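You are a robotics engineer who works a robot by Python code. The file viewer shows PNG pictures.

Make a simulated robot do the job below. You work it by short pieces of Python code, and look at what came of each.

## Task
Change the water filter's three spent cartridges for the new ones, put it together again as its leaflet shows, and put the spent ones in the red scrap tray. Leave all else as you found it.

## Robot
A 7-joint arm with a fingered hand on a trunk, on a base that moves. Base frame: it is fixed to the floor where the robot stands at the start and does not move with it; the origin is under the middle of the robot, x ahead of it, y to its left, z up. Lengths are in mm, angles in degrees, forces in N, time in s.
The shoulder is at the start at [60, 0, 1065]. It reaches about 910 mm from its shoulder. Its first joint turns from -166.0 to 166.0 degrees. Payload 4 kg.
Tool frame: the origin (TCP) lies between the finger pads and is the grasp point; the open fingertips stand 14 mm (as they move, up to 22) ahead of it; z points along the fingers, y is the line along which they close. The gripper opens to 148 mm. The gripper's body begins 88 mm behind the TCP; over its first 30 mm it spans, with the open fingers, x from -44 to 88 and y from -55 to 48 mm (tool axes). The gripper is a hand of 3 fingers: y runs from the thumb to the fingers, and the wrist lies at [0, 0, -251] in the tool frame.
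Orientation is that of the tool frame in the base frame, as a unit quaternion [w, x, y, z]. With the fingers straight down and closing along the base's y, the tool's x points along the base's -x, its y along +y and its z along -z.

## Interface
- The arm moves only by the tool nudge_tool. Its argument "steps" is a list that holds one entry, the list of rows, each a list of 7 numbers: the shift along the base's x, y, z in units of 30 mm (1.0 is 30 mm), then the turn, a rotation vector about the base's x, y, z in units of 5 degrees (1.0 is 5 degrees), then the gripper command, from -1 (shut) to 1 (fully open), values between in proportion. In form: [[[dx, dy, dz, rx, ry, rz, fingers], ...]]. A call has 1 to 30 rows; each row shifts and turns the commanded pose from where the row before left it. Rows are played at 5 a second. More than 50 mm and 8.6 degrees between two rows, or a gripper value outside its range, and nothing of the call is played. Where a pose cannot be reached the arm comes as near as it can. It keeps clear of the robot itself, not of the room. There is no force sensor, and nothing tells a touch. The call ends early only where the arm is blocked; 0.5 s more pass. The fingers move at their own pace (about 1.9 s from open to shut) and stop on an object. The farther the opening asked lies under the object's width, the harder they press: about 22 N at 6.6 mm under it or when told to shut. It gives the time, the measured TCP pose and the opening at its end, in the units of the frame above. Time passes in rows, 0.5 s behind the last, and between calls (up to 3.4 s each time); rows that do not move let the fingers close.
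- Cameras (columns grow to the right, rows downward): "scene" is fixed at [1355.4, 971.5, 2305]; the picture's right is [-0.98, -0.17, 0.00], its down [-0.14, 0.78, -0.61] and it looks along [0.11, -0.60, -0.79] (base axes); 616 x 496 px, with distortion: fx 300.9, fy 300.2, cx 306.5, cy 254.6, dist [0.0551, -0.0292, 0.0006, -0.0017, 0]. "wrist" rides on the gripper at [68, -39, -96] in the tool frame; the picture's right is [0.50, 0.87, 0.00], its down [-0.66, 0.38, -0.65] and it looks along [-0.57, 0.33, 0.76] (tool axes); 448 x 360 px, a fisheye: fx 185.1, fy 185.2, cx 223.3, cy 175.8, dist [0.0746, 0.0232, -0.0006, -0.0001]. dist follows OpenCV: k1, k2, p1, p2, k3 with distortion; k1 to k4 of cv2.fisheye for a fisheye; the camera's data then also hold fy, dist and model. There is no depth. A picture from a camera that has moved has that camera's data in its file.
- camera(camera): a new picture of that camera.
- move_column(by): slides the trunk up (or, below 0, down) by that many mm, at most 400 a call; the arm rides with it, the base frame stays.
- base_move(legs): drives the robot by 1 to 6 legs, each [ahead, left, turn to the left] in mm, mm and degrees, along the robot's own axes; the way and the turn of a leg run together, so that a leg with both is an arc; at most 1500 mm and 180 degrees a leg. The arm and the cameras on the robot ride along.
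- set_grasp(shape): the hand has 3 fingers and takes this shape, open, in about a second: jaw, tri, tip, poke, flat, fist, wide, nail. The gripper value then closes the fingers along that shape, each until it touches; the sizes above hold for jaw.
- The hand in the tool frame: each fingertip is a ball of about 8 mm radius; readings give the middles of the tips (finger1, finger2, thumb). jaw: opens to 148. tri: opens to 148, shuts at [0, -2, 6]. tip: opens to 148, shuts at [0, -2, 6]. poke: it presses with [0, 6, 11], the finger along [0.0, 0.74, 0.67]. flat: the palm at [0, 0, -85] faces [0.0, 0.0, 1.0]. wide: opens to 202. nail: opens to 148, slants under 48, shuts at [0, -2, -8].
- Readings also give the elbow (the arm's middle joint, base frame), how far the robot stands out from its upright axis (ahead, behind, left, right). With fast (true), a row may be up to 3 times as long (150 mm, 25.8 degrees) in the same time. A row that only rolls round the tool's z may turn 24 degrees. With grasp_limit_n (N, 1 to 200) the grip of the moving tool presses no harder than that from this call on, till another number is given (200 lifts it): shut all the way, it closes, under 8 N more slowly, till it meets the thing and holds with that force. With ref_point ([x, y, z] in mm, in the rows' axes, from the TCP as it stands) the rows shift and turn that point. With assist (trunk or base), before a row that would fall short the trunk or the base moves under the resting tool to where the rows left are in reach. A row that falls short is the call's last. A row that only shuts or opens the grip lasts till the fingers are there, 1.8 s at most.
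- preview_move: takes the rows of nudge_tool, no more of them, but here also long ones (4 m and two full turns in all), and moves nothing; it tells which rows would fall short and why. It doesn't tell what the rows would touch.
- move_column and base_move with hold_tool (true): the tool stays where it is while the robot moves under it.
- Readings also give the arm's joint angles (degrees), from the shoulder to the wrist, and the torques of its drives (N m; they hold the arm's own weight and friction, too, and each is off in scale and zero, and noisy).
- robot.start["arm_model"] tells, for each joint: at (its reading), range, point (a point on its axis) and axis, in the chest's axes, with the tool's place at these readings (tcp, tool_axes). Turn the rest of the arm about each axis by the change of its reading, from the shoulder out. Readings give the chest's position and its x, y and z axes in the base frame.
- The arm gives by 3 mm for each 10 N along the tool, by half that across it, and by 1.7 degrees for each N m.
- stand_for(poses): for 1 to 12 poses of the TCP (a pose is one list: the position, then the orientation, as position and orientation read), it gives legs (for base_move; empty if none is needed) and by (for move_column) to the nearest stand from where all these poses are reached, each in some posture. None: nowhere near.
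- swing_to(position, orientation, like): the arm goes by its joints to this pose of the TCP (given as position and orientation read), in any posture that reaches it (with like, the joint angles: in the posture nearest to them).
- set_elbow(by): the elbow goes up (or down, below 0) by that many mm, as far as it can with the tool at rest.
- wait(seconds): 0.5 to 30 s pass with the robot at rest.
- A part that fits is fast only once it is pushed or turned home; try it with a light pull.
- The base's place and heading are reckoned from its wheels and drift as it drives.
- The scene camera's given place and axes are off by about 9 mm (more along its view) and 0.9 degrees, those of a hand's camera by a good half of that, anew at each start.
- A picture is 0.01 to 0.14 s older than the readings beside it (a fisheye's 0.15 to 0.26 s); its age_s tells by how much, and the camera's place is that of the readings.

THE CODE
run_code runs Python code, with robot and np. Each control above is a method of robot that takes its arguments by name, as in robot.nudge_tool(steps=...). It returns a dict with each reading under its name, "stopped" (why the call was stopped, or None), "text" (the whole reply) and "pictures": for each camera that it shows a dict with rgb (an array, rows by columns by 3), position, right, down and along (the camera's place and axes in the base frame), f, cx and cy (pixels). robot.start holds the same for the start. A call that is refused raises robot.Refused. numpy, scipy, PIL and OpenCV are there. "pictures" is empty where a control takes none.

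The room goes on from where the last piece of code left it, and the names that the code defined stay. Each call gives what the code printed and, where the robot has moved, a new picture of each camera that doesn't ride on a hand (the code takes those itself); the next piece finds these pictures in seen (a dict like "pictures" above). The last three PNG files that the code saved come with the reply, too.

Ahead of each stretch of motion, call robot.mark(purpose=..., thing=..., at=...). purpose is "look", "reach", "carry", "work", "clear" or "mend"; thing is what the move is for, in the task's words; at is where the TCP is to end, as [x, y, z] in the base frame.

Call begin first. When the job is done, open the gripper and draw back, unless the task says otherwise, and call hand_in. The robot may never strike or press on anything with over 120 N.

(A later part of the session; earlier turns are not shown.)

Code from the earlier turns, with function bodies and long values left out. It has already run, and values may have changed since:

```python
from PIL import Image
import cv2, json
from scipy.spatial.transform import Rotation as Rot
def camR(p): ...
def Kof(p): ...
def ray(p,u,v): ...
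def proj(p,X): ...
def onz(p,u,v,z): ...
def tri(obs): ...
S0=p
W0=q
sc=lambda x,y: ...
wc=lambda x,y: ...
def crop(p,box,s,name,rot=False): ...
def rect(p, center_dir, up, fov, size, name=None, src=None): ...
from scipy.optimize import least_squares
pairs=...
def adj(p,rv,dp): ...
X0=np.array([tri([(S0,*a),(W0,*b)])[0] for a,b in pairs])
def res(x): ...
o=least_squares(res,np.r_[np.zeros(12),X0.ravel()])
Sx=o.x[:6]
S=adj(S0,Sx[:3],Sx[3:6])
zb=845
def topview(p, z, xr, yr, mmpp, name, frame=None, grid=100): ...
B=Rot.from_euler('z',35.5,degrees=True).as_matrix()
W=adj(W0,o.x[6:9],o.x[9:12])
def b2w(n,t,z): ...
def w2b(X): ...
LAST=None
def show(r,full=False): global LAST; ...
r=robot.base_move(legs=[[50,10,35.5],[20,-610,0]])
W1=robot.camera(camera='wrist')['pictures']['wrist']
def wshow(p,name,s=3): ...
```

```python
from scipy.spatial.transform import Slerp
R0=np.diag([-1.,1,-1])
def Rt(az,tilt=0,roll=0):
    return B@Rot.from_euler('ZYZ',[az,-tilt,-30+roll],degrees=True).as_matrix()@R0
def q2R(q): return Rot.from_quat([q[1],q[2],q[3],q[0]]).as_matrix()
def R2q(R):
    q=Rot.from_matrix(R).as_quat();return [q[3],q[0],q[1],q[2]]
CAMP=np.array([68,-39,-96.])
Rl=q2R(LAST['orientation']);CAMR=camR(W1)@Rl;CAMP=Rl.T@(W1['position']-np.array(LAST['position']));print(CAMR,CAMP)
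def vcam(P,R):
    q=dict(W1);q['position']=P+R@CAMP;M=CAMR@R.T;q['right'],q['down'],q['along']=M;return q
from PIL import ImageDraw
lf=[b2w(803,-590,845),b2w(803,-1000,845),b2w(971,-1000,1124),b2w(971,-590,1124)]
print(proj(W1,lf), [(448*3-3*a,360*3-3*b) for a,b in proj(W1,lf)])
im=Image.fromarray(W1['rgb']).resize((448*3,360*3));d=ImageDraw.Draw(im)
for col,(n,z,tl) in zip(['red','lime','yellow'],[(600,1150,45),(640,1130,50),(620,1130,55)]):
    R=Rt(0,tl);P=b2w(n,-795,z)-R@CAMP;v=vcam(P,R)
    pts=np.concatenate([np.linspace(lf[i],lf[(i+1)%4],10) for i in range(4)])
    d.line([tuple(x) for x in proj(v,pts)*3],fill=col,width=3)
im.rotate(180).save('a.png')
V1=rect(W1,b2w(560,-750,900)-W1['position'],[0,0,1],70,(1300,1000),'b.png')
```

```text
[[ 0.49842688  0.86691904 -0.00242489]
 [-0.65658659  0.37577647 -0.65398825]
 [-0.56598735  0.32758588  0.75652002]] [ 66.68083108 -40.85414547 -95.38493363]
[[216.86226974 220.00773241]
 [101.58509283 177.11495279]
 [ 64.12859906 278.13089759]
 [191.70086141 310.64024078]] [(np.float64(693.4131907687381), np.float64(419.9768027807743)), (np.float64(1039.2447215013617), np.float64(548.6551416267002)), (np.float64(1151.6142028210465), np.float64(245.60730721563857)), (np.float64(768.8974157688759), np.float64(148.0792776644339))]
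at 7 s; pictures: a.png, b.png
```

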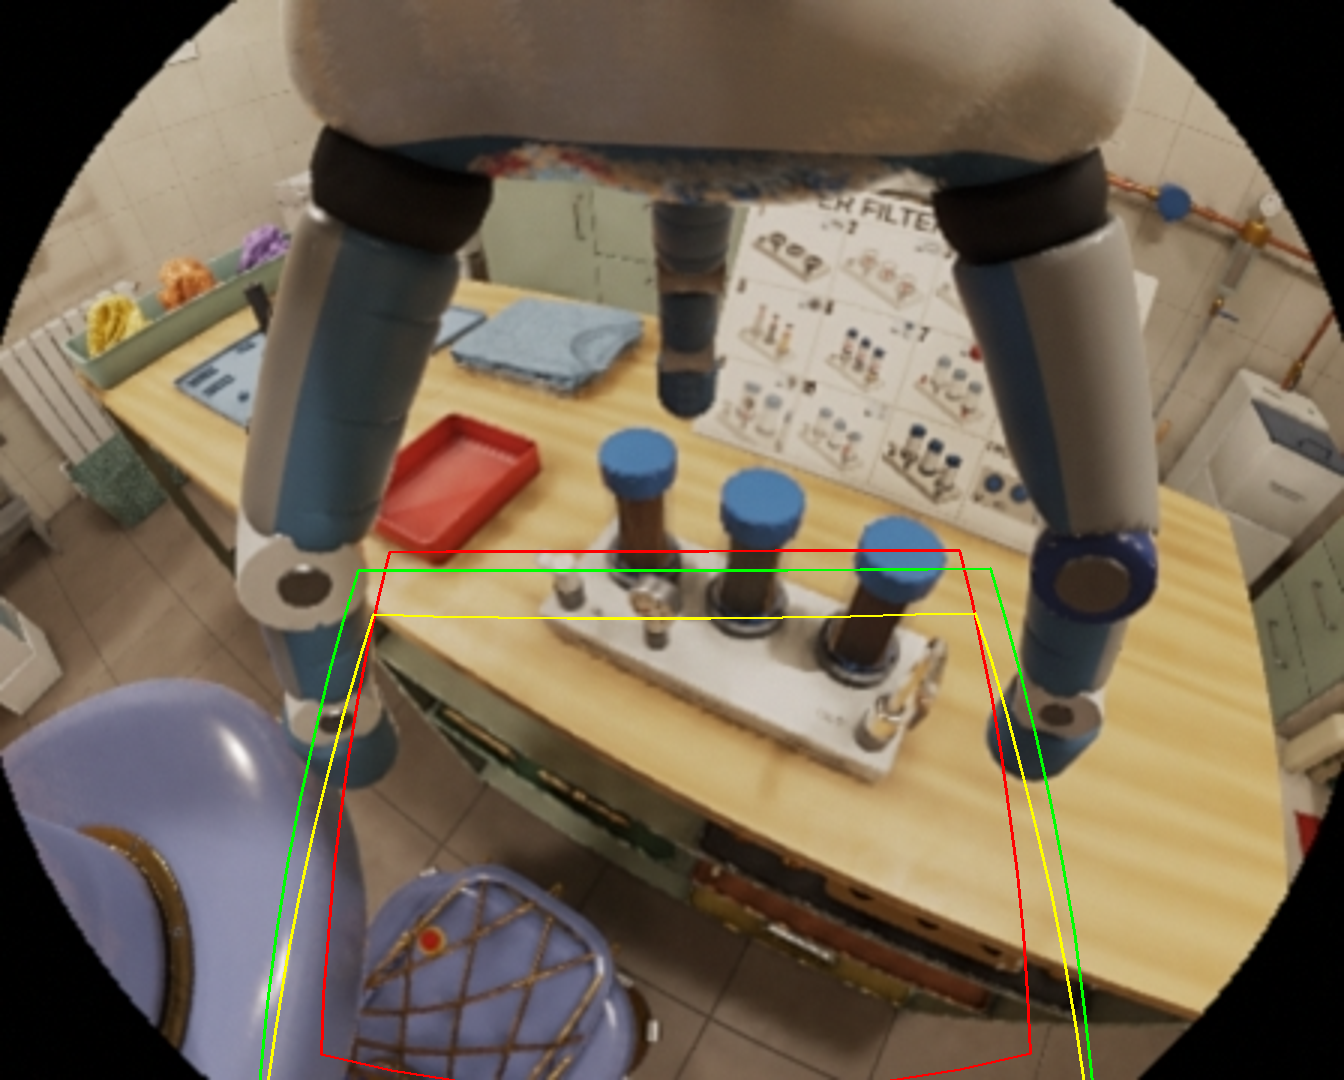

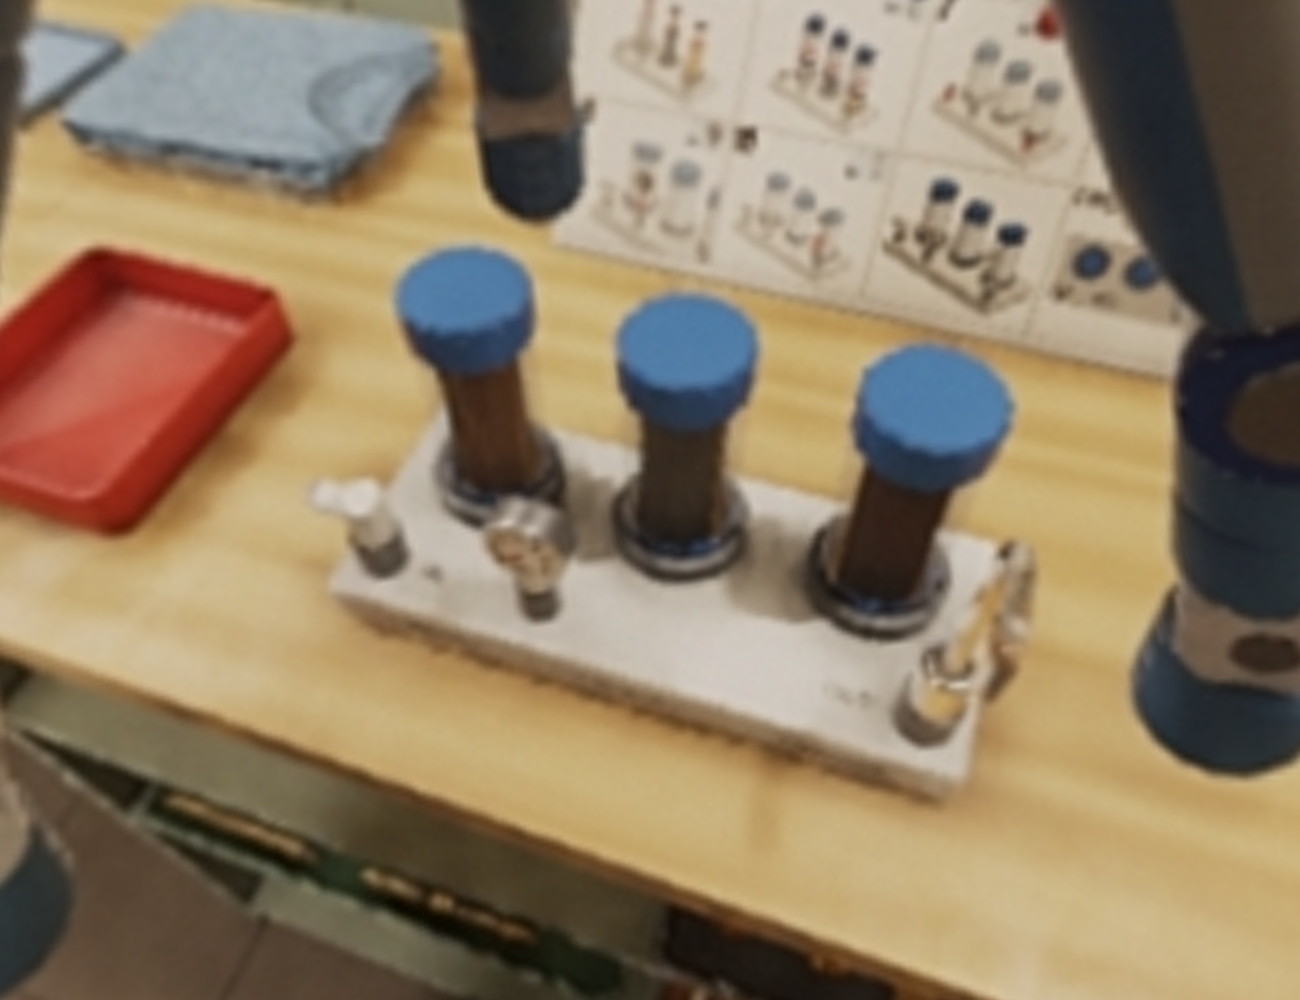

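```python
CAMP=np.array([68,-39,-96.])
def gv(gap): return float(np.clip(gap/148*2-1,-1,1))
GR=1.0
def cur(): return np.array(LAST['position'],float),q2R(LAST['orientation'])
def rows_for(wps,start=None,g0=None):
    # wps: list of (P,R,g,step_mm[,step_deg]); straight segments, equal steps
    P,R=cur() if start is None else start
    g=GR if g0 is None else g0;rows=[]
    for w in wps:
        P2,R2,g2,st=w[:4];sd=w[4] if len(w)>4 else 7.5
        P2=P if P2 is None else np.array(P2,float);R2=R if R2 is None else R2;g2=g if g2 is None else g2
        rv=np.degrees(Rot.from_matrix(R2@R.T).as_rotvec())
        n=max(1,int(np.ceil(np.linalg.norm(P2-P)/st-1e-6)),int(np.ceil(np.linalg.norm(rv)/sd-1e-6)))
        for i in range(n): rows.append([*((P2-P)/n/30),*(rv/n/5),g2])
        P,R,g=P2,R2,g2
    return [[float(x) for x in r] for r in rows],g
def go(wps,**kw):
    global GR
    rows,g=rows_for(wps)
    for i in range(0,len(rows),30):
        r=robot.nudge_tool(steps=[rows[i:i+30]],**kw)
        show(r)
        if r['stopped']: print(r['text']);break
    GR=g
    return r
def prev(wps):
    rows,g=rows_for([(w[0],w[1],w[2],150,25) for w in wps]);print(robot.preview_move(steps=[rows])['text'])
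def wpic(): return robot.camera(camera='wrist')['pictures']['wrist']
R=Rt(0,41);P=b2w(635,-795,1125)-R@CAMP;print(w2b(P))
prev([(P,R,1,40)])
robot.mark(purpose='look',thing='leaflet',at=list(P))
r=go([(P,R,1,40)]);print(r['text'])
W2=wpic();wshow(W2,'a.png')
```

```text
[ 757.14314509 -795.22500925 1103.97616878]
every row is in reach
fingertips at the last pose, as now bent (base frame): [[1016.0, -167.0, 1073.0], [1133.0, -171.0, 1153.0], [1098.0, -282.0, 1072.0]]
t 9.8 pos(b) [ 756.5 -801.  1102.5] gap 147.9 J [27.9, 32.0, 8.3, 87.6, 25.7, 25.1, -102.9] stop None
time: 9.8
position: [1081.0, -212.8, 1102.5]
orientation: [0.29, -0.046, 0.937, 0.19]
finger_gap: 147.9
shape: jaw
fingertips: [[70.8, 40.7, 6.4], [-71.4, 41.2, 6.5], [0.2, -81.8, 5.4]]
joint angles: [27.9, 32.0, 8.3, 87.6, 25.7, 25.1, -102.9]
joint torques: [-0.05, -15.37, 0.77, -6.02, 0.21, -0.48, -0.06]
elbow: [660.3, -389.0, 1423.5]
joints allow a turn about the tool's z of: [300.0, -130.0]
trunk travel left (down, up): [-589.0, 1.0]
robot x, y, heading: [404.8, -456.1, 34.9]
stands out: [771.0, 331.0, 325.0, 299.0]
chest position: [403.7, -456.3, 1154.2]
chest axes: [[0.8195, 0.573, 0.0001], [-0.573, 0.8195, 0.0001], [0.0, -0.0002, 1.0]]
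at 10 s; pictures: scene, a.png
```

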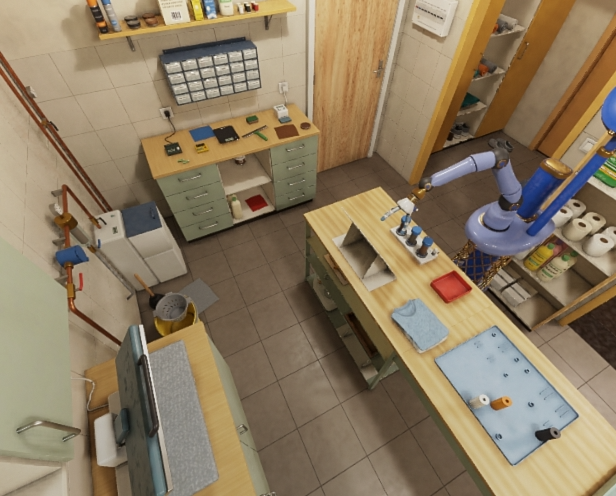

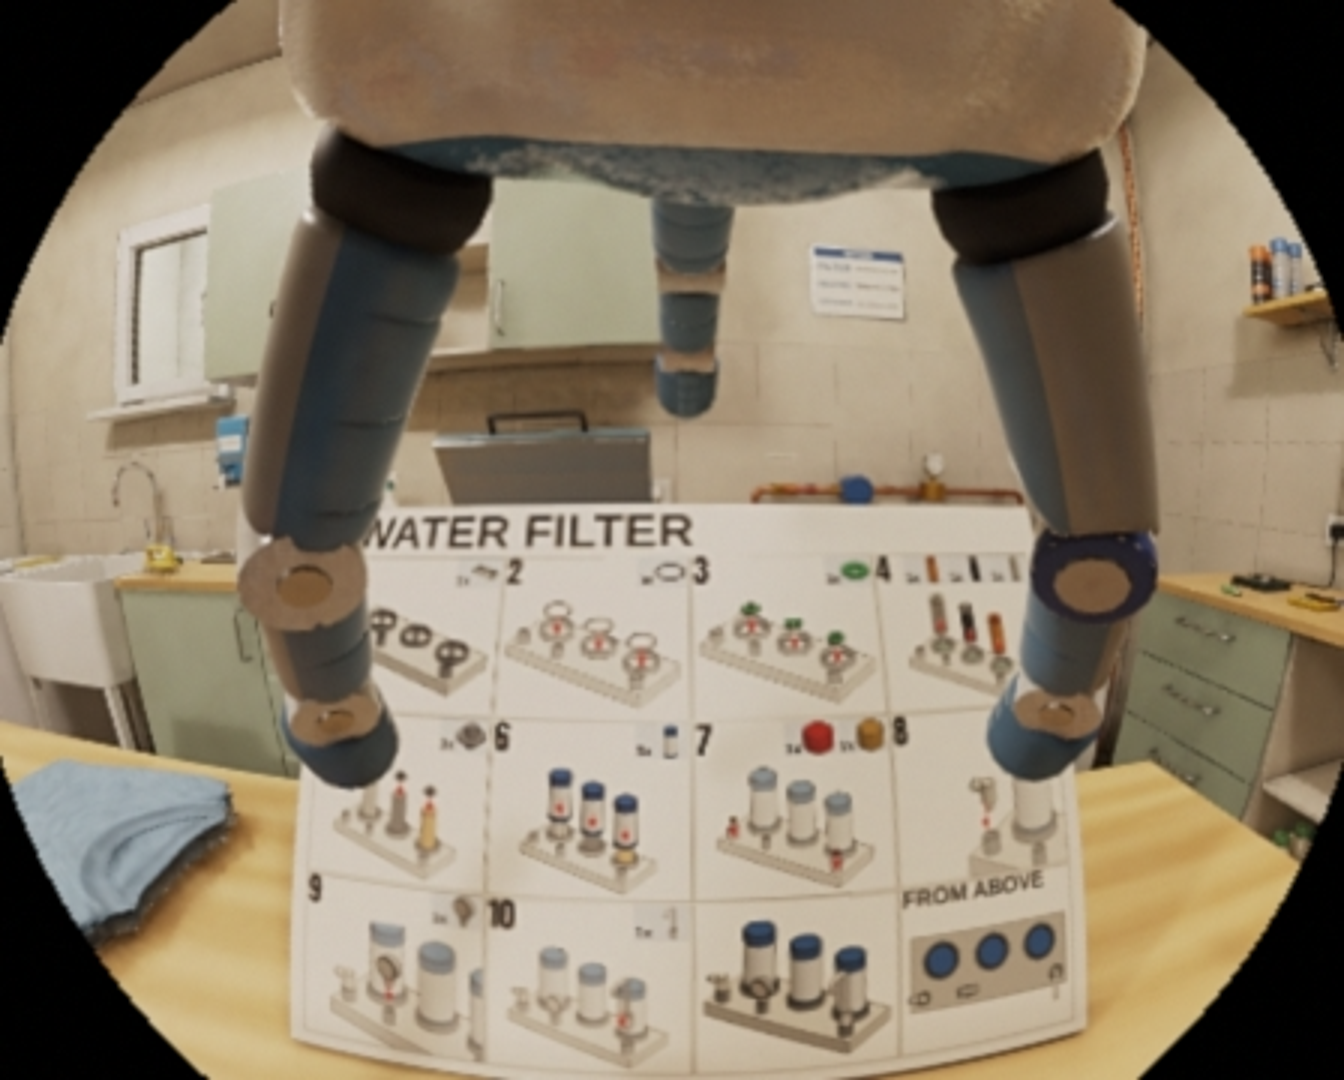

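```python
r=robot.camera(camera='wrist');print(r.keys());print(r['text'])
ims=[wpic() for _ in range(6)]
print([np.round(w2b(i['position']),1) for i in ims])
def planeview(p,O,U,V,w,h,mmpp,name=None,src=None):
    uu,vv=np.meshgrid(np.arange(0,w,mmpp),np.arange(0,h,mmpp))
    P=O+uu[...,None]*U+vv[...,None]*V
    uv=proj(p,P.reshape(-1,3)).reshape(*uu.shape,2).astype(np.float32)
    out=cv2.remap(p['rgb'] if src is None else src,uv[...,0],uv[...,1],cv2.INTER_LANCZOS4)
    if name: Image.fromarray(out).save(name)
    return out
avg=np.mean([i['rgb'].astype(float) for i in ims],0)
sh=np.clip(avg+1.0*(avg-cv2.GaussianBlur(avg,(0,0),1.0)),0,255).astype(np.uint8)
W2=ims[0]
U=b2w(0,-1,0);V=lf[0]-lf[3];V/=np.linalg.norm(V)
planeview(W2,lf[3]-U*10-V*10,U,V,440,350,.3,'a.png',sh);
```

```text
dict_keys(['stopped', 'text', 'taken', 'pictures'])
taken
[array([ 634.8, -800.6, 1125. ]), array([ 634.8, -800.6, 1125. ]), array([ 634.8, -800.6, 1125. ]), array([ 634.8, -800.6, 1125. ]), array([ 634.8, -800.6, 1125. ]), array([ 634.8, -800.6, 1125. ])]
at 10 s; pictures: a.png
```

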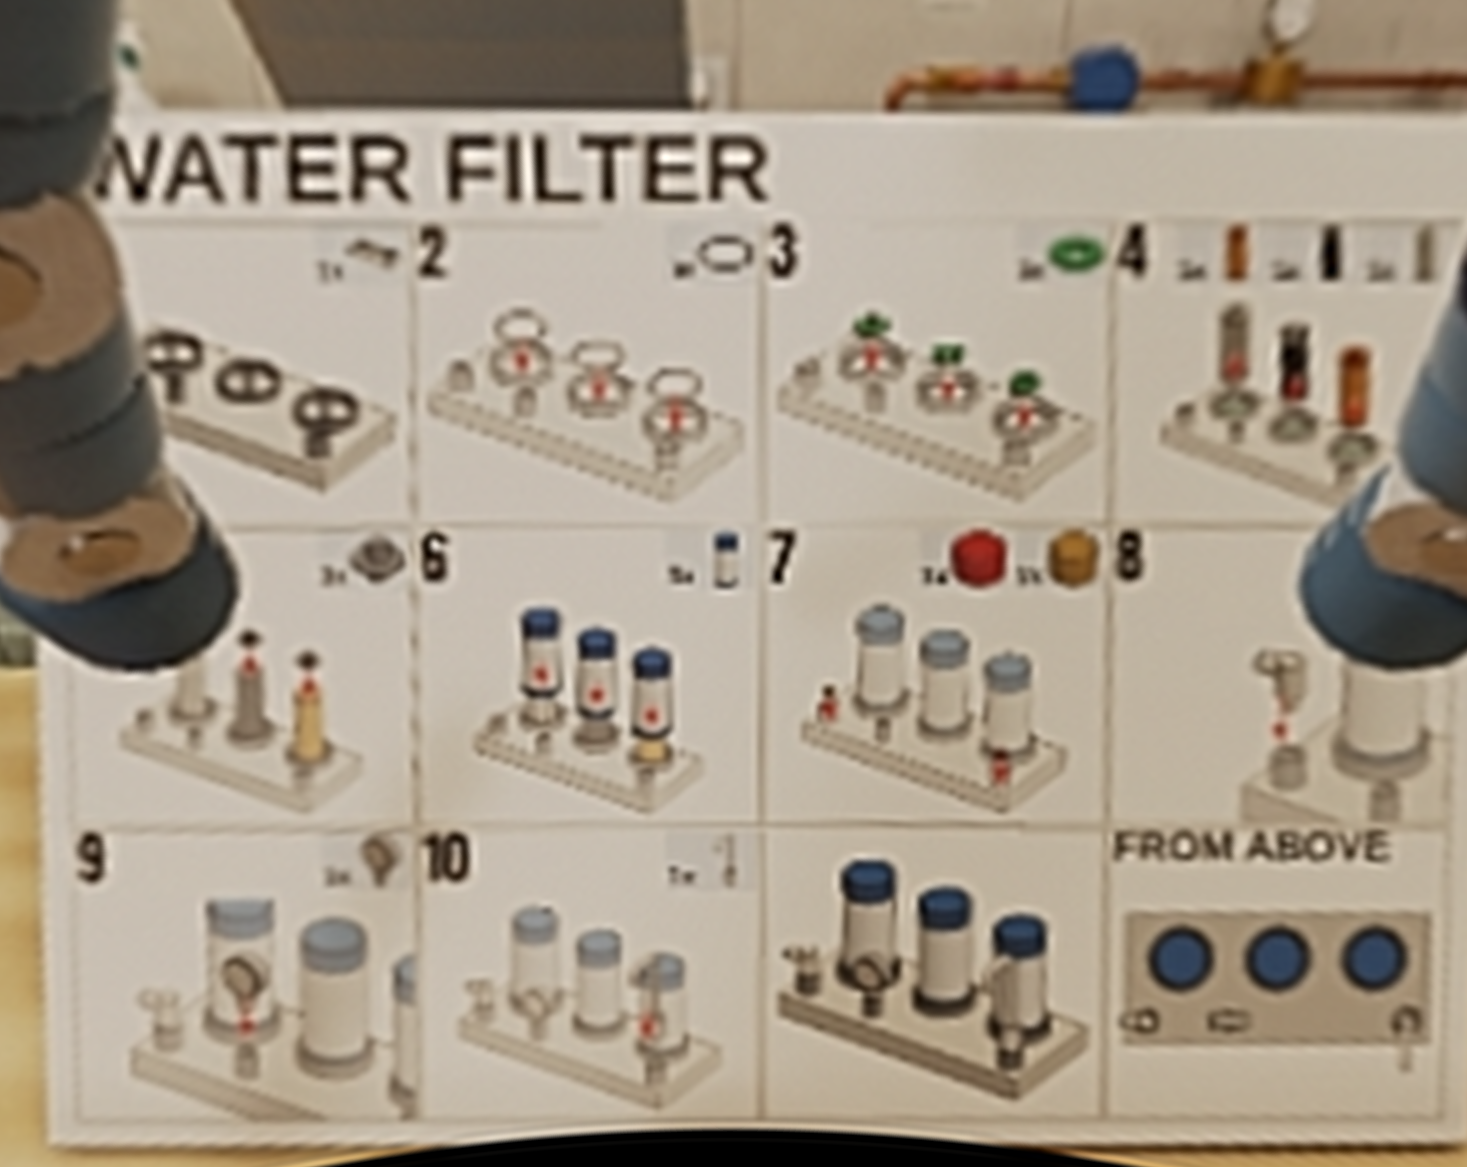

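```python
O=lf[3]-U*10-V*10
planeview(W2,O+U*325+V*60,U,V,120,100,.11,'a.png',sh)
planeview(W2,O+U*15+V*150,U,V,220,100,.15,'b.png',sh)
rect(W2,ray(W2,448-857/3,360-282/3)[1],[0,0,1],20,(800,600),'c.png',sh);
```

```text
at 10 s; pictures: a.png, b.png, c.png
```

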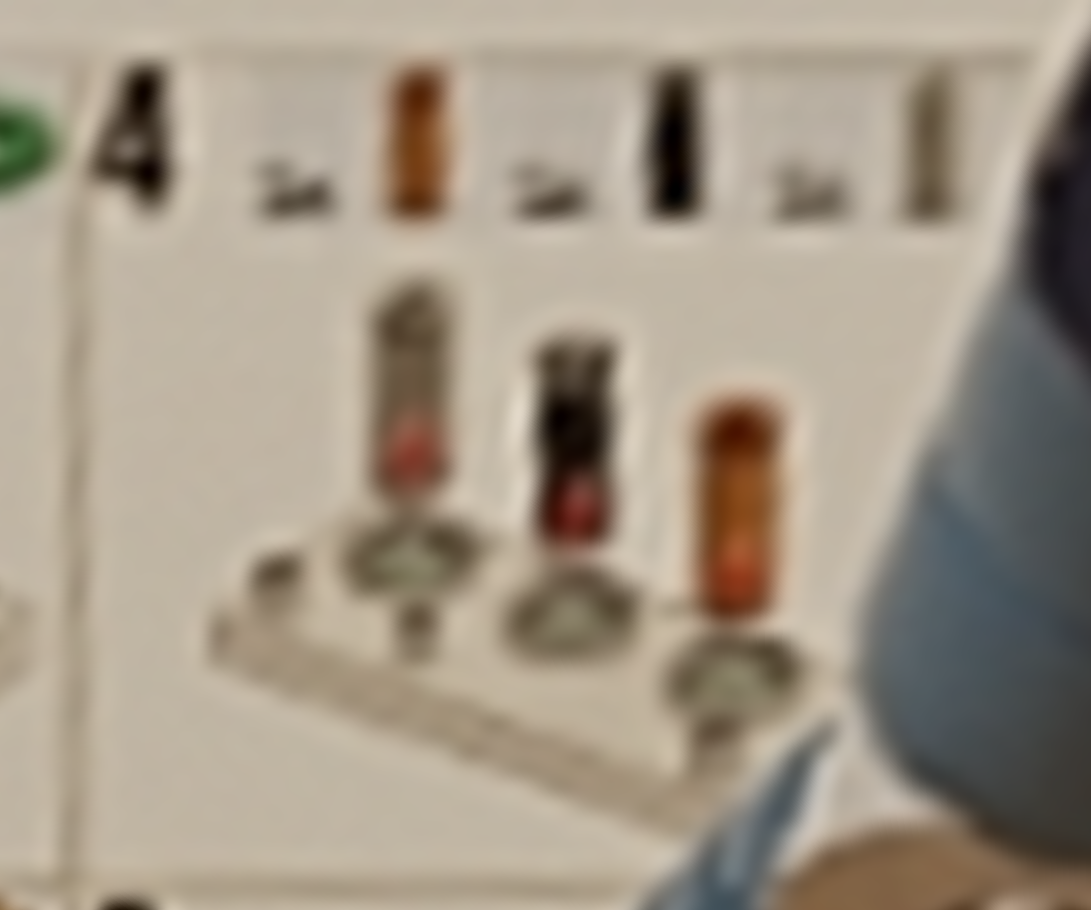

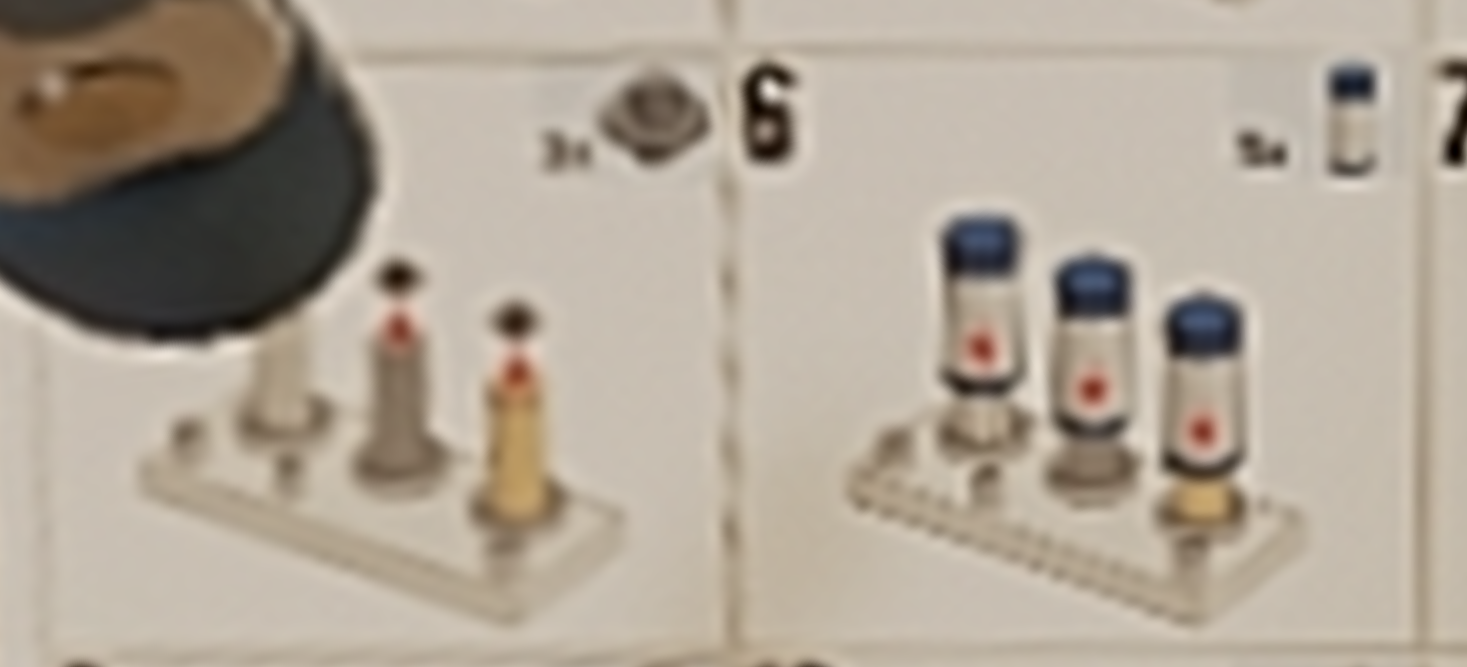

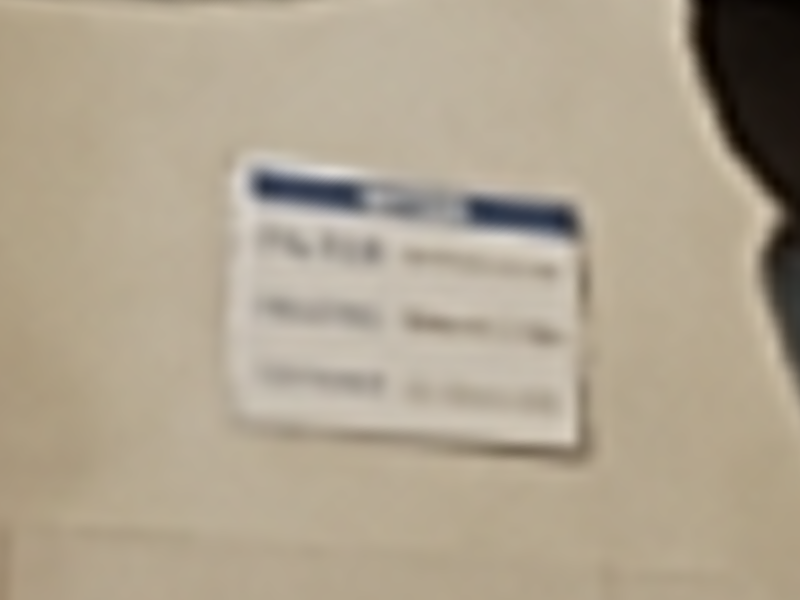

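```python
Rm=q2R(LAST['orientation'])
print('ori err',np.degrees(Rot.from_matrix(Rm@Rt(0,41).T).as_rotvec())@B)
Rc=camR(W2).T@CAMR
print('ori err by cam',np.degrees(Rot.from_matrix(Rc@Rt(0,41).T).as_rotvec())@B)
def wcrop(p,box,s,name,grid=True):
    # box in raw px; shown rotated 180; ticks give raw coords
    x0,y0,x1,y1=box
    im=Image.fromarray(p['rgb']).crop(box).resize(((x1-x0)*s,(y1-y0)*s),Image.BICUBIC).rotate(180)
    d=ImageDraw.Draw(im)
    if grid:
        for u in range(int(np.ceil(x0/10))*10,x1,10):
            X=(x1-u-.5)*s;d.line([(X,0),(X,8)],fill='yellow');d.text((X-8,9),str(u),fill='yellow')
        for v in range(int(np.ceil(y0/10))*10,y1,10):
            Y=(y1-v-.5)*s;d.line([(0,Y),(8,Y)],fill='yellow');d.text((10,Y-5),str(v),fill='yellow')
    if name: im.save(name)
    return im
wcrop(W1,(120,90,280,230),8,'a.png')
for z in (970,985,1000):
    print(z,[w2b(onz(W1,*uv,z)).round(1) for uv in [(235,208.5),(193,194),(147.5,178)]],[w2b(onz(S,*sc(*uv),z)).round(1) for uv in [(511,323),(467,279),(425,237)]])
```

```text
ori err [0.27303266 0.43627648 0.22336744]
ori err by cam [0.17009337 0.45549898 0.24188573]
970 [array([ 588.3, -654.8,  970. ]), array([ 591.2, -754.9,  970. ]), array([ 595.8, -852.2,  970. ])] [array([ 572.3, -662.4,  970. ]), array([ 575.2, -756.2,  970. ]), array([ 578.2, -851.1,  970. ])]
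985 [array([ 573. , -665.2,  985. ]), array([ 575.7, -759.5,  985. ]), array([ 580. , -851.3,  985. ])] [array([ 584.7, -654.9,  985. ]), array([ 587.5, -747.6,  985. ]), array([ 590.5, -841.4,  985. ])]
1000 [array([ 557.6, -675.6, 1000. ]), array([ 560.2, -764.1, 1000. ]), array([ 564.2, -850.3, 1000. ])] [array([ 597. , -647.3, 1000. ]), array([ 599.8, -739. , 1000. ]), array([ 602.7, -831.7, 1000. ])]
at 10 s; pictures: a.png
```

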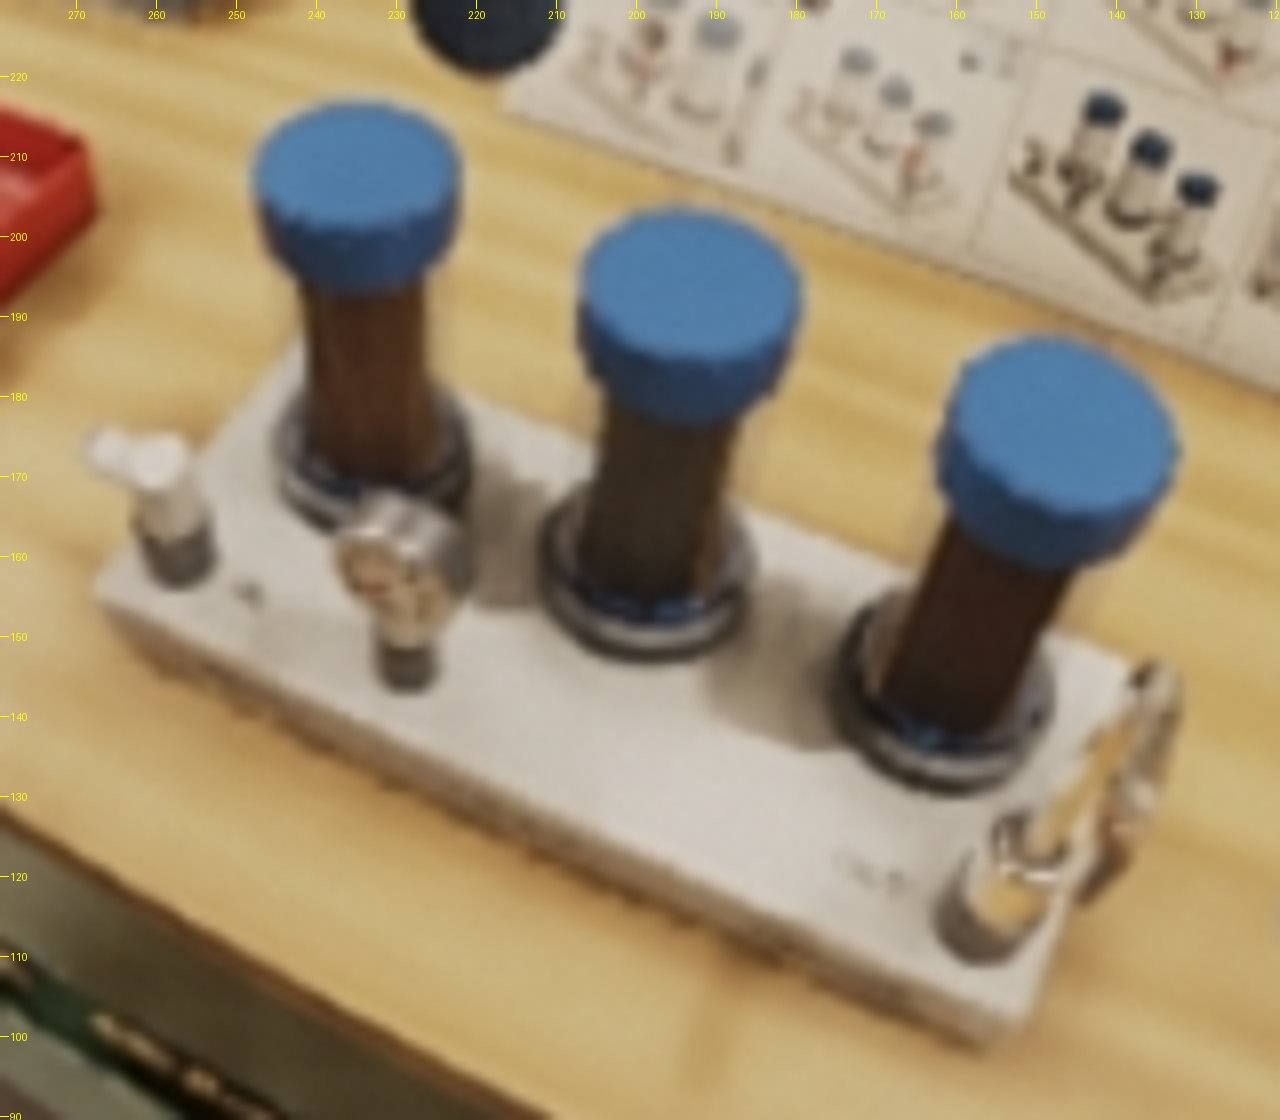

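```python
CAMR=np.array([[.5,.866,0],[-.655,.378,-.654],[-.5663,.3272,.7564]]);u_,_,vt=np.linalg.svd(CAMR);CAMR=u_@vt
print(camR(W0)@q2R(robot.start['orientation']),q2R(robot.start['orientation']).T@(W0['position']-robot.start['position']))
TC=vcam(np.zeros(3),np.eye(3))
def sphere_outline(p,C,r,n=60):
    d=C-p['position'];L=np.linalg.norm(d);a=d/L
    e1=np.cross(a,[0,0,1.]);e1/=np.linalg.norm(e1);e2=np.cross(a,e1);s=r/L
    ang=np.linspace(0,2*np.pi,n)
    return proj(p,p['position']+100*(np.sqrt(1-s*s)*a+s*(np.cos(ang)[:,None]*e1+np.sin(ang)[:,None]*e2)))
def overlay(p,curves,box,s,name,cols=None):
    im=wcrop(p,box,s,None);d=ImageDraw.Draw(im);x0,y0,x1,y1=box
    for i,c in enumerate(curves):
        pts=[((x1-u-.5)*s,(y1-v-.5)*s) for u,v in c]
        col=cols[i] if cols else 'lime'
        if len(pts)==1: 
            x,y=pts[0];d.line([(x-5,y),(x+5,y)],fill=col);d.line([(x,y-5),(x,y+5)],fill=col)
        else: d.line(pts,fill=col,width=1)
    if name: im.save(name)
    return im
tips=np.array(LAST['fingertips'])
overlay(W2,[sphere_outline(TC,t,8) for t in tips],(70,80,370,260),5,'a.png');
```

```text
[[ 0.5000986   0.8659     -0.0012002 ]
 [-0.65640709  0.3781     -0.65288849]
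 [-0.56478607  0.3274      0.75753109]] [ 65.50726879 -39.3        -96.43120727]
at 10 s; pictures: a.png
```

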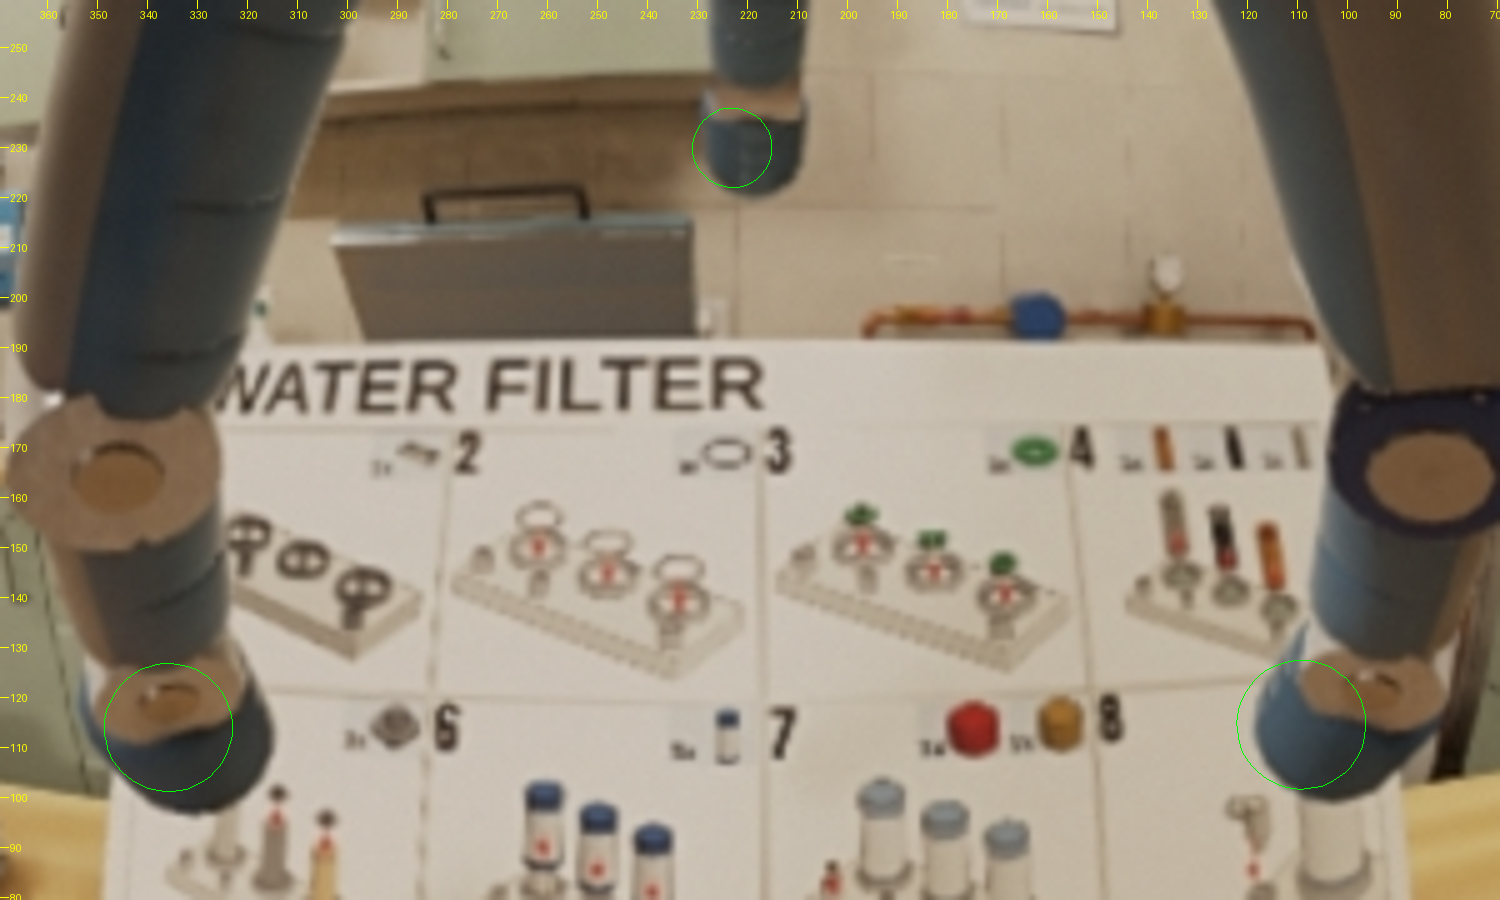

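```python
RV=Rt(0,0)
P=b2w(580,-661,1030)
robot.mark(purpose='reach',thing='left housing',at=list(b2w(580,-661,960)))
r=go([(b2w(610,-685,1070),Rt(0,7),gv(90),40),(P,RV,gv(90),30)]);print(r['text'])
W3=wpic();wshow(W3,'a.png')
print(w2b(W3['position']-RV@CAMP))
```

```text
t 11.6 pos(b) [ 578.4 -656.4 1034.2] gap 75.3 J [1.6, 24.5, -5.3, 101.7, 2.7, 53.3, -68.5] stop None
time: 11.6
position: [852.1, -198.5, 1034.2]
orientation: [0.006, -0.048, 0.999, 0.002]
finger_gap: 75.3
shape: jaw
fingertips: [[36.9, 20.9, 5.5], [-36.5, 20.8, 4.7], [0.6, -47.4, 5.6]]
joint angles: [1.6, 24.5, -5.3, 101.7, 2.7, 53.3, -68.5]
joint torques: [0.32, -12.31, -0.3, -5.59, 0.06, 0.11, -0.07]
elbow: [598.9, -329.6, 1445.9]
joints allow a turn about the tool's z of: [290.0, -150.0]
trunk travel left (down, up): [-589.0, 1.0]
robot x, y, heading: [404.8, -456.1, 34.9]
stands out: [591.0, 331.0, 325.0, 299.0]
chest position: [403.7, -456.0, 1154.2]
chest axes: [[0.8195, 0.573, -0.0001], [-0.573, 0.8195, -0.0001], [0.0, 0.0001, 1.0]]
[ 579.31431394 -656.99714527 1032.3       ]
at 12 s; pictures: scene, a.png
```

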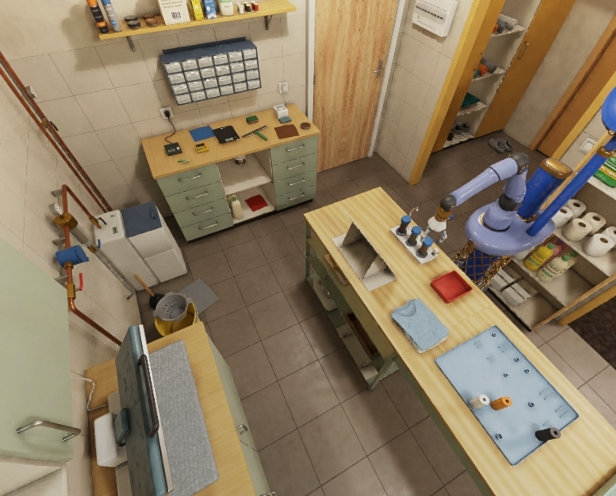

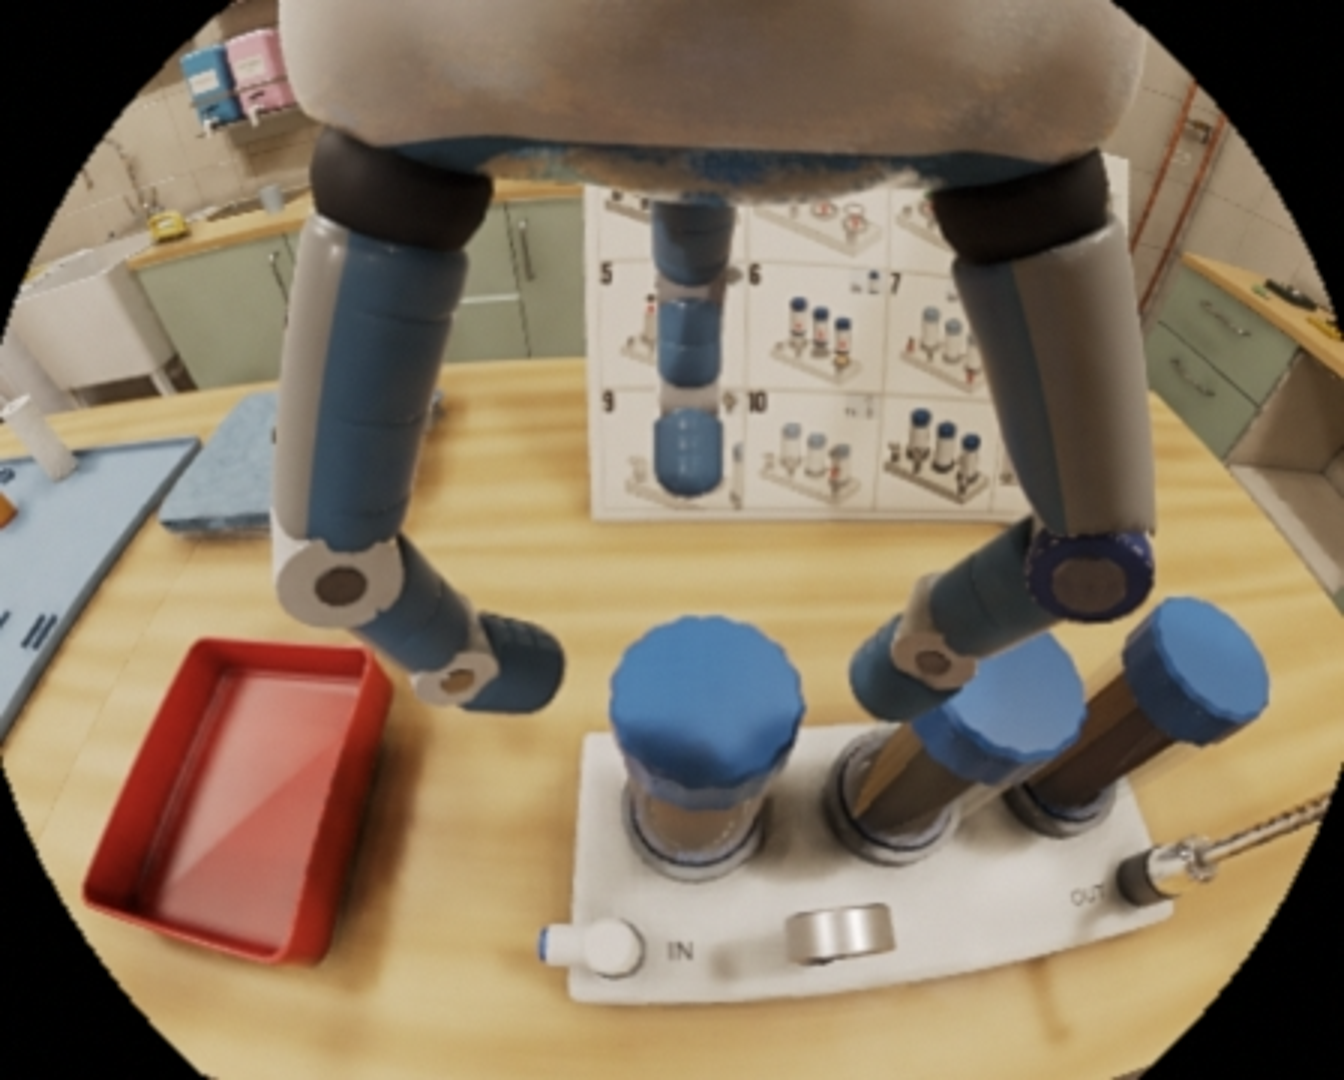

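```python
r=robot.wait(seconds=0.5);show(r);print(r['fingertips'],r['orientation'],r['joint torques'])
W3b=wpic();print(w2b(W3b['position']-RV@CAMP))
W3=W3b
wcrop(W3,(10,15,280,200),5,'a.png');
```

```text
t 12.3 pos(b) [ 578.6 -656.7 1034.4] gap 89.2 J [1.6, 24.5, -5.2, 101.6, 2.7, 53.4, -68.6] stop None
[[46.4, 25.6, 6.5], [-47.3, 25.7, 6.1], [0.1, -53.1, 5.9]] [0.005, -0.049, 0.999, 0.003] [-0.25, -12.78, -0.52, -5.34, -0.03, 0.03, -0.04]
[ 579.39572549 -657.05521557 1032.4       ]
at 12 s; pictures: scene, a.png
```

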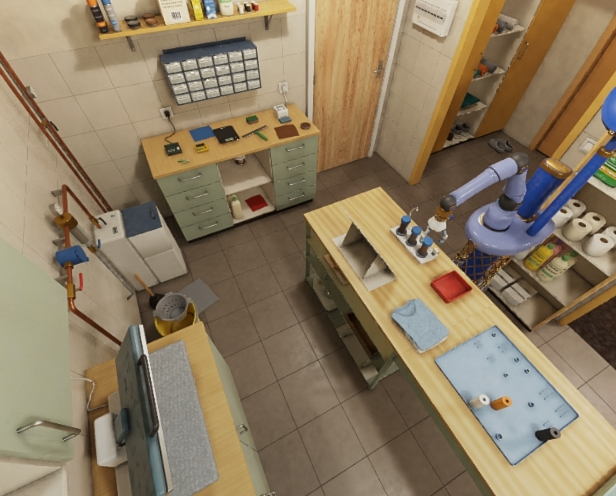

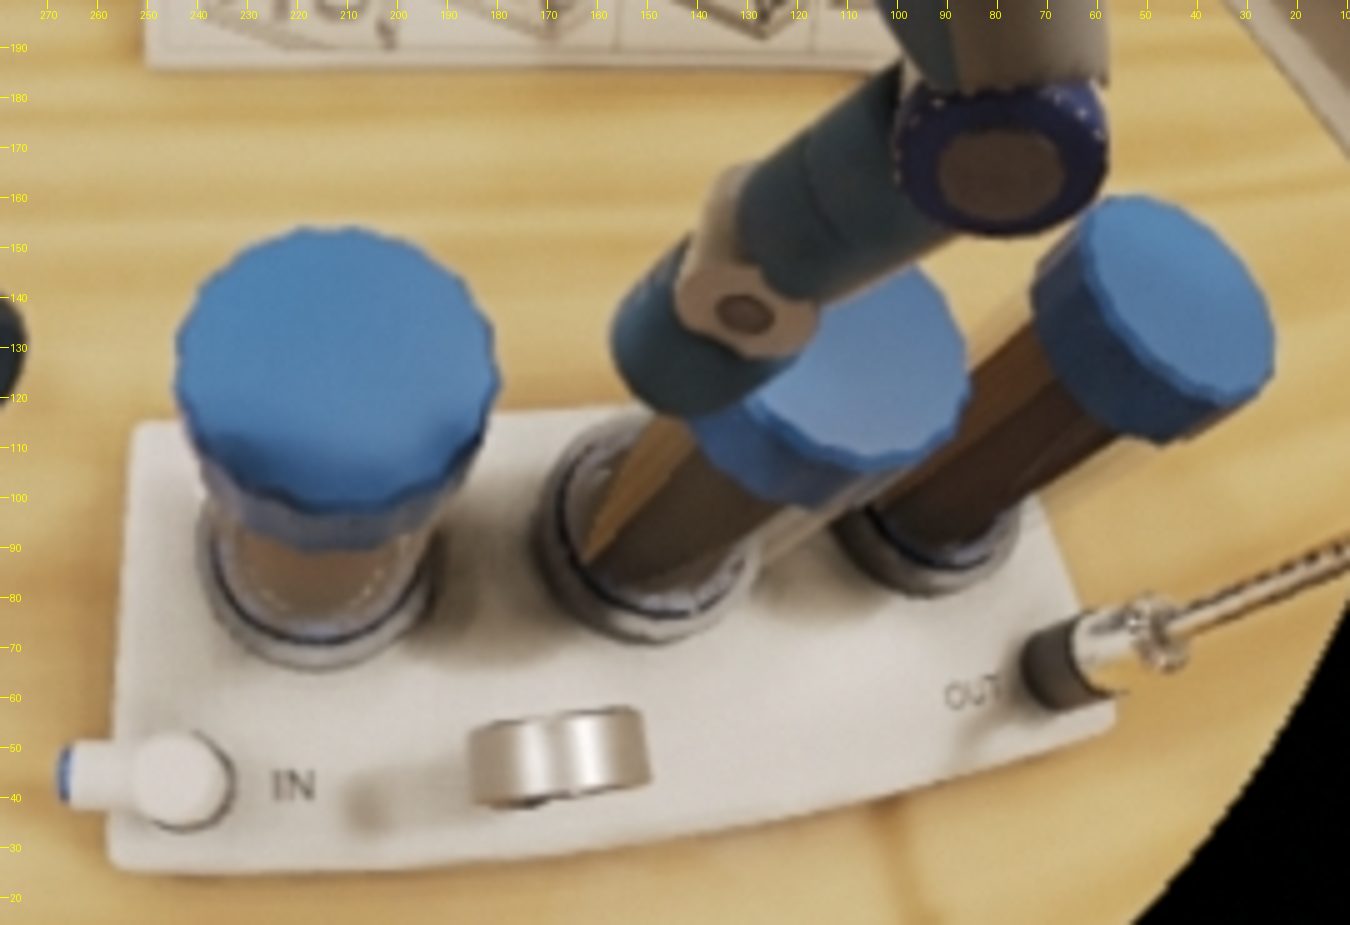

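```python
def gray(a): return cv2.cvtColor(a,cv2.COLOR_RGB2GRAY)
mm=0.8
# refine leaflet plane roughly from two corners
print(w2b(tri([(W1,216.5,217),(W3,250.3,186)])[0]),tri([(W1,216.5,217),(W3,250.3,186),(W2,351,14)]))
rv=[planeview(Wx,O,U,V,440,350,mm) for Wx in (W1,W2,W3)]
Image.fromarray(np.hstack(rv)).save('a.png')
```

```text
[ 786.25097548 -598.41417392  843.3       ] (array([994.4, -20.2, 834.9]), [1.3, 4.9, 3.7])
at 12 s; pictures: a.png
```

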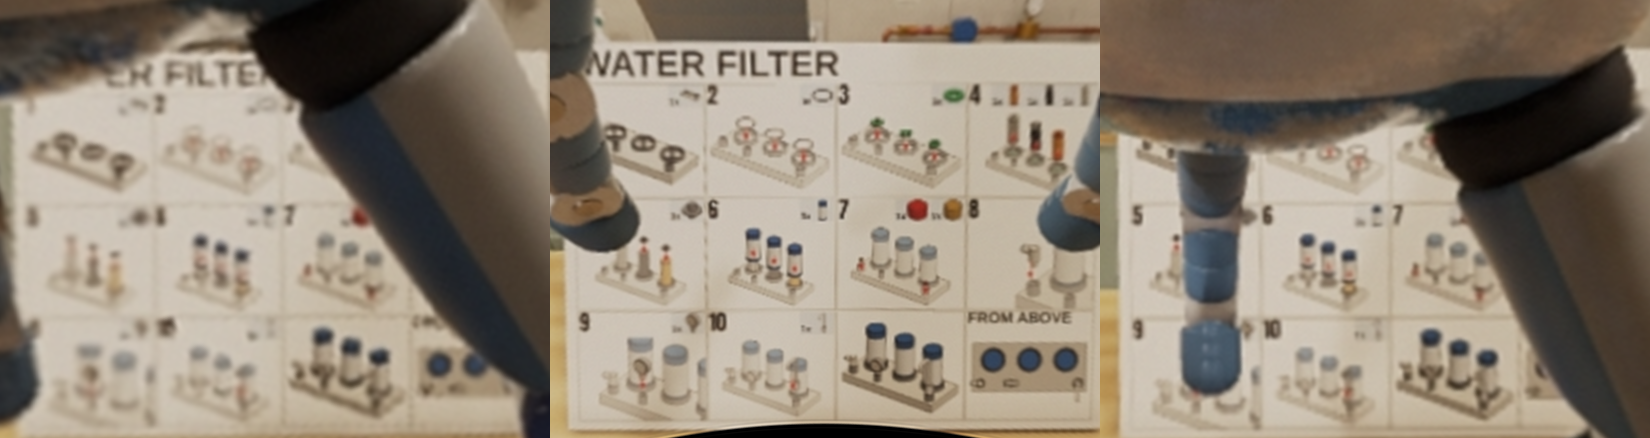

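```python
def match(A,Bm,c,h,sr=18):
    x,y=c;T=gray(A)[y-h:y+h+1,x-h:x+h+1].astype(np.float32);T=cv2.GaussianBlur(T,(0,0),1.2)
    x0,y0=max(0,x-h-sr),max(0,y-h-sr)
    I=gray(Bm)[y0:y+h+sr+1,x0:x+h+sr+1].astype(np.float32)
    m=cv2.matchTemplate(I,T,cv2.TM_CCOEFF_NORMED);j,i=np.unravel_index(m.argmax(),m.shape)
    if not(0<i<m.shape[1]-1 and 0<j<m.shape[0]-1): return None,0
    dx=(m[j,i-1]-m[j,i+1])/2/(m[j,i-1]-2*m[j,i]+m[j,i+1]);dy=(m[j-1,i]-m[j+1,i])/2/(m[j-1,i]-2*m[j,i]+m[j+1,i])
    return (x0+i+dx+h,y0+j+dy+h),m.max()
tracks=[]
for c in [(215,145),(225,255),(225,365),(350,355),(330,250),(165,322),(272,208),(290,210),(110,155),(100,265),(180,65),(235,65),(445,360),(90,360),(385,385),(38,320)]:
    t={'W2':proj(W2,O+U*c[0]*mm+V*c[1]*mm)[0]}
    for nm,Wx,im in(('W1',W1,rv[0]),('W3',W3,rv[2])):
        c2,s=match(rv[1],im,c,20)
        if s>.8: t[nm]=proj(Wx,O+U*c2[0]*mm+V*c2[1]*mm)[0]
    print(c,list(t))
    if len(t)>1: tracks.append(t)
# hand picked
tracks+= [{'W1':np.array([267.8,155.8]),'W3':np.array([258.5,26.0])},{'W1':np.array([151.3,101.5]),'W3':np.array([56.0,54.5])},{'W1':np.array([216.8,216.8]),'W3':np.array([250.5,186.0])}]
from skimage import measure
```

```text
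(215, 145) ['W2', 'W1']
(225, 255) ['W2', 'W1', 'W3']
(225, 365) ['W2', 'W1', 'W3']
(350, 355) ['W2', 'W1', 'W3']
(330, 250) ['W2', 'W1', 'W3']
(165, 322) ['W2', 'W1', 'W3']
(272, 208) ['W2', 'W1', 'W3']
(290, 210) ['W2', 'W1', 'W3']
(110, 155) ['W2', 'W1']
(100, 265) ['W2', 'W1']
(180, 65) ['W2', 'W1']
(235, 65) ['W2', 'W1']
(445, 360) ['W2', 'W1']
(90, 360) ['W2', 'W1']
(385, 385) ['W2', 'W1', 'W3']
(38, 320) ['W2', 'W3']
Traceback (most recent call last):
  File "code16", line 20, in <module>
    from skimage import measure
ModuleNotFoundError: No module named 'skimage'
at 12 s; pictures: none, as the robot has not moved
```

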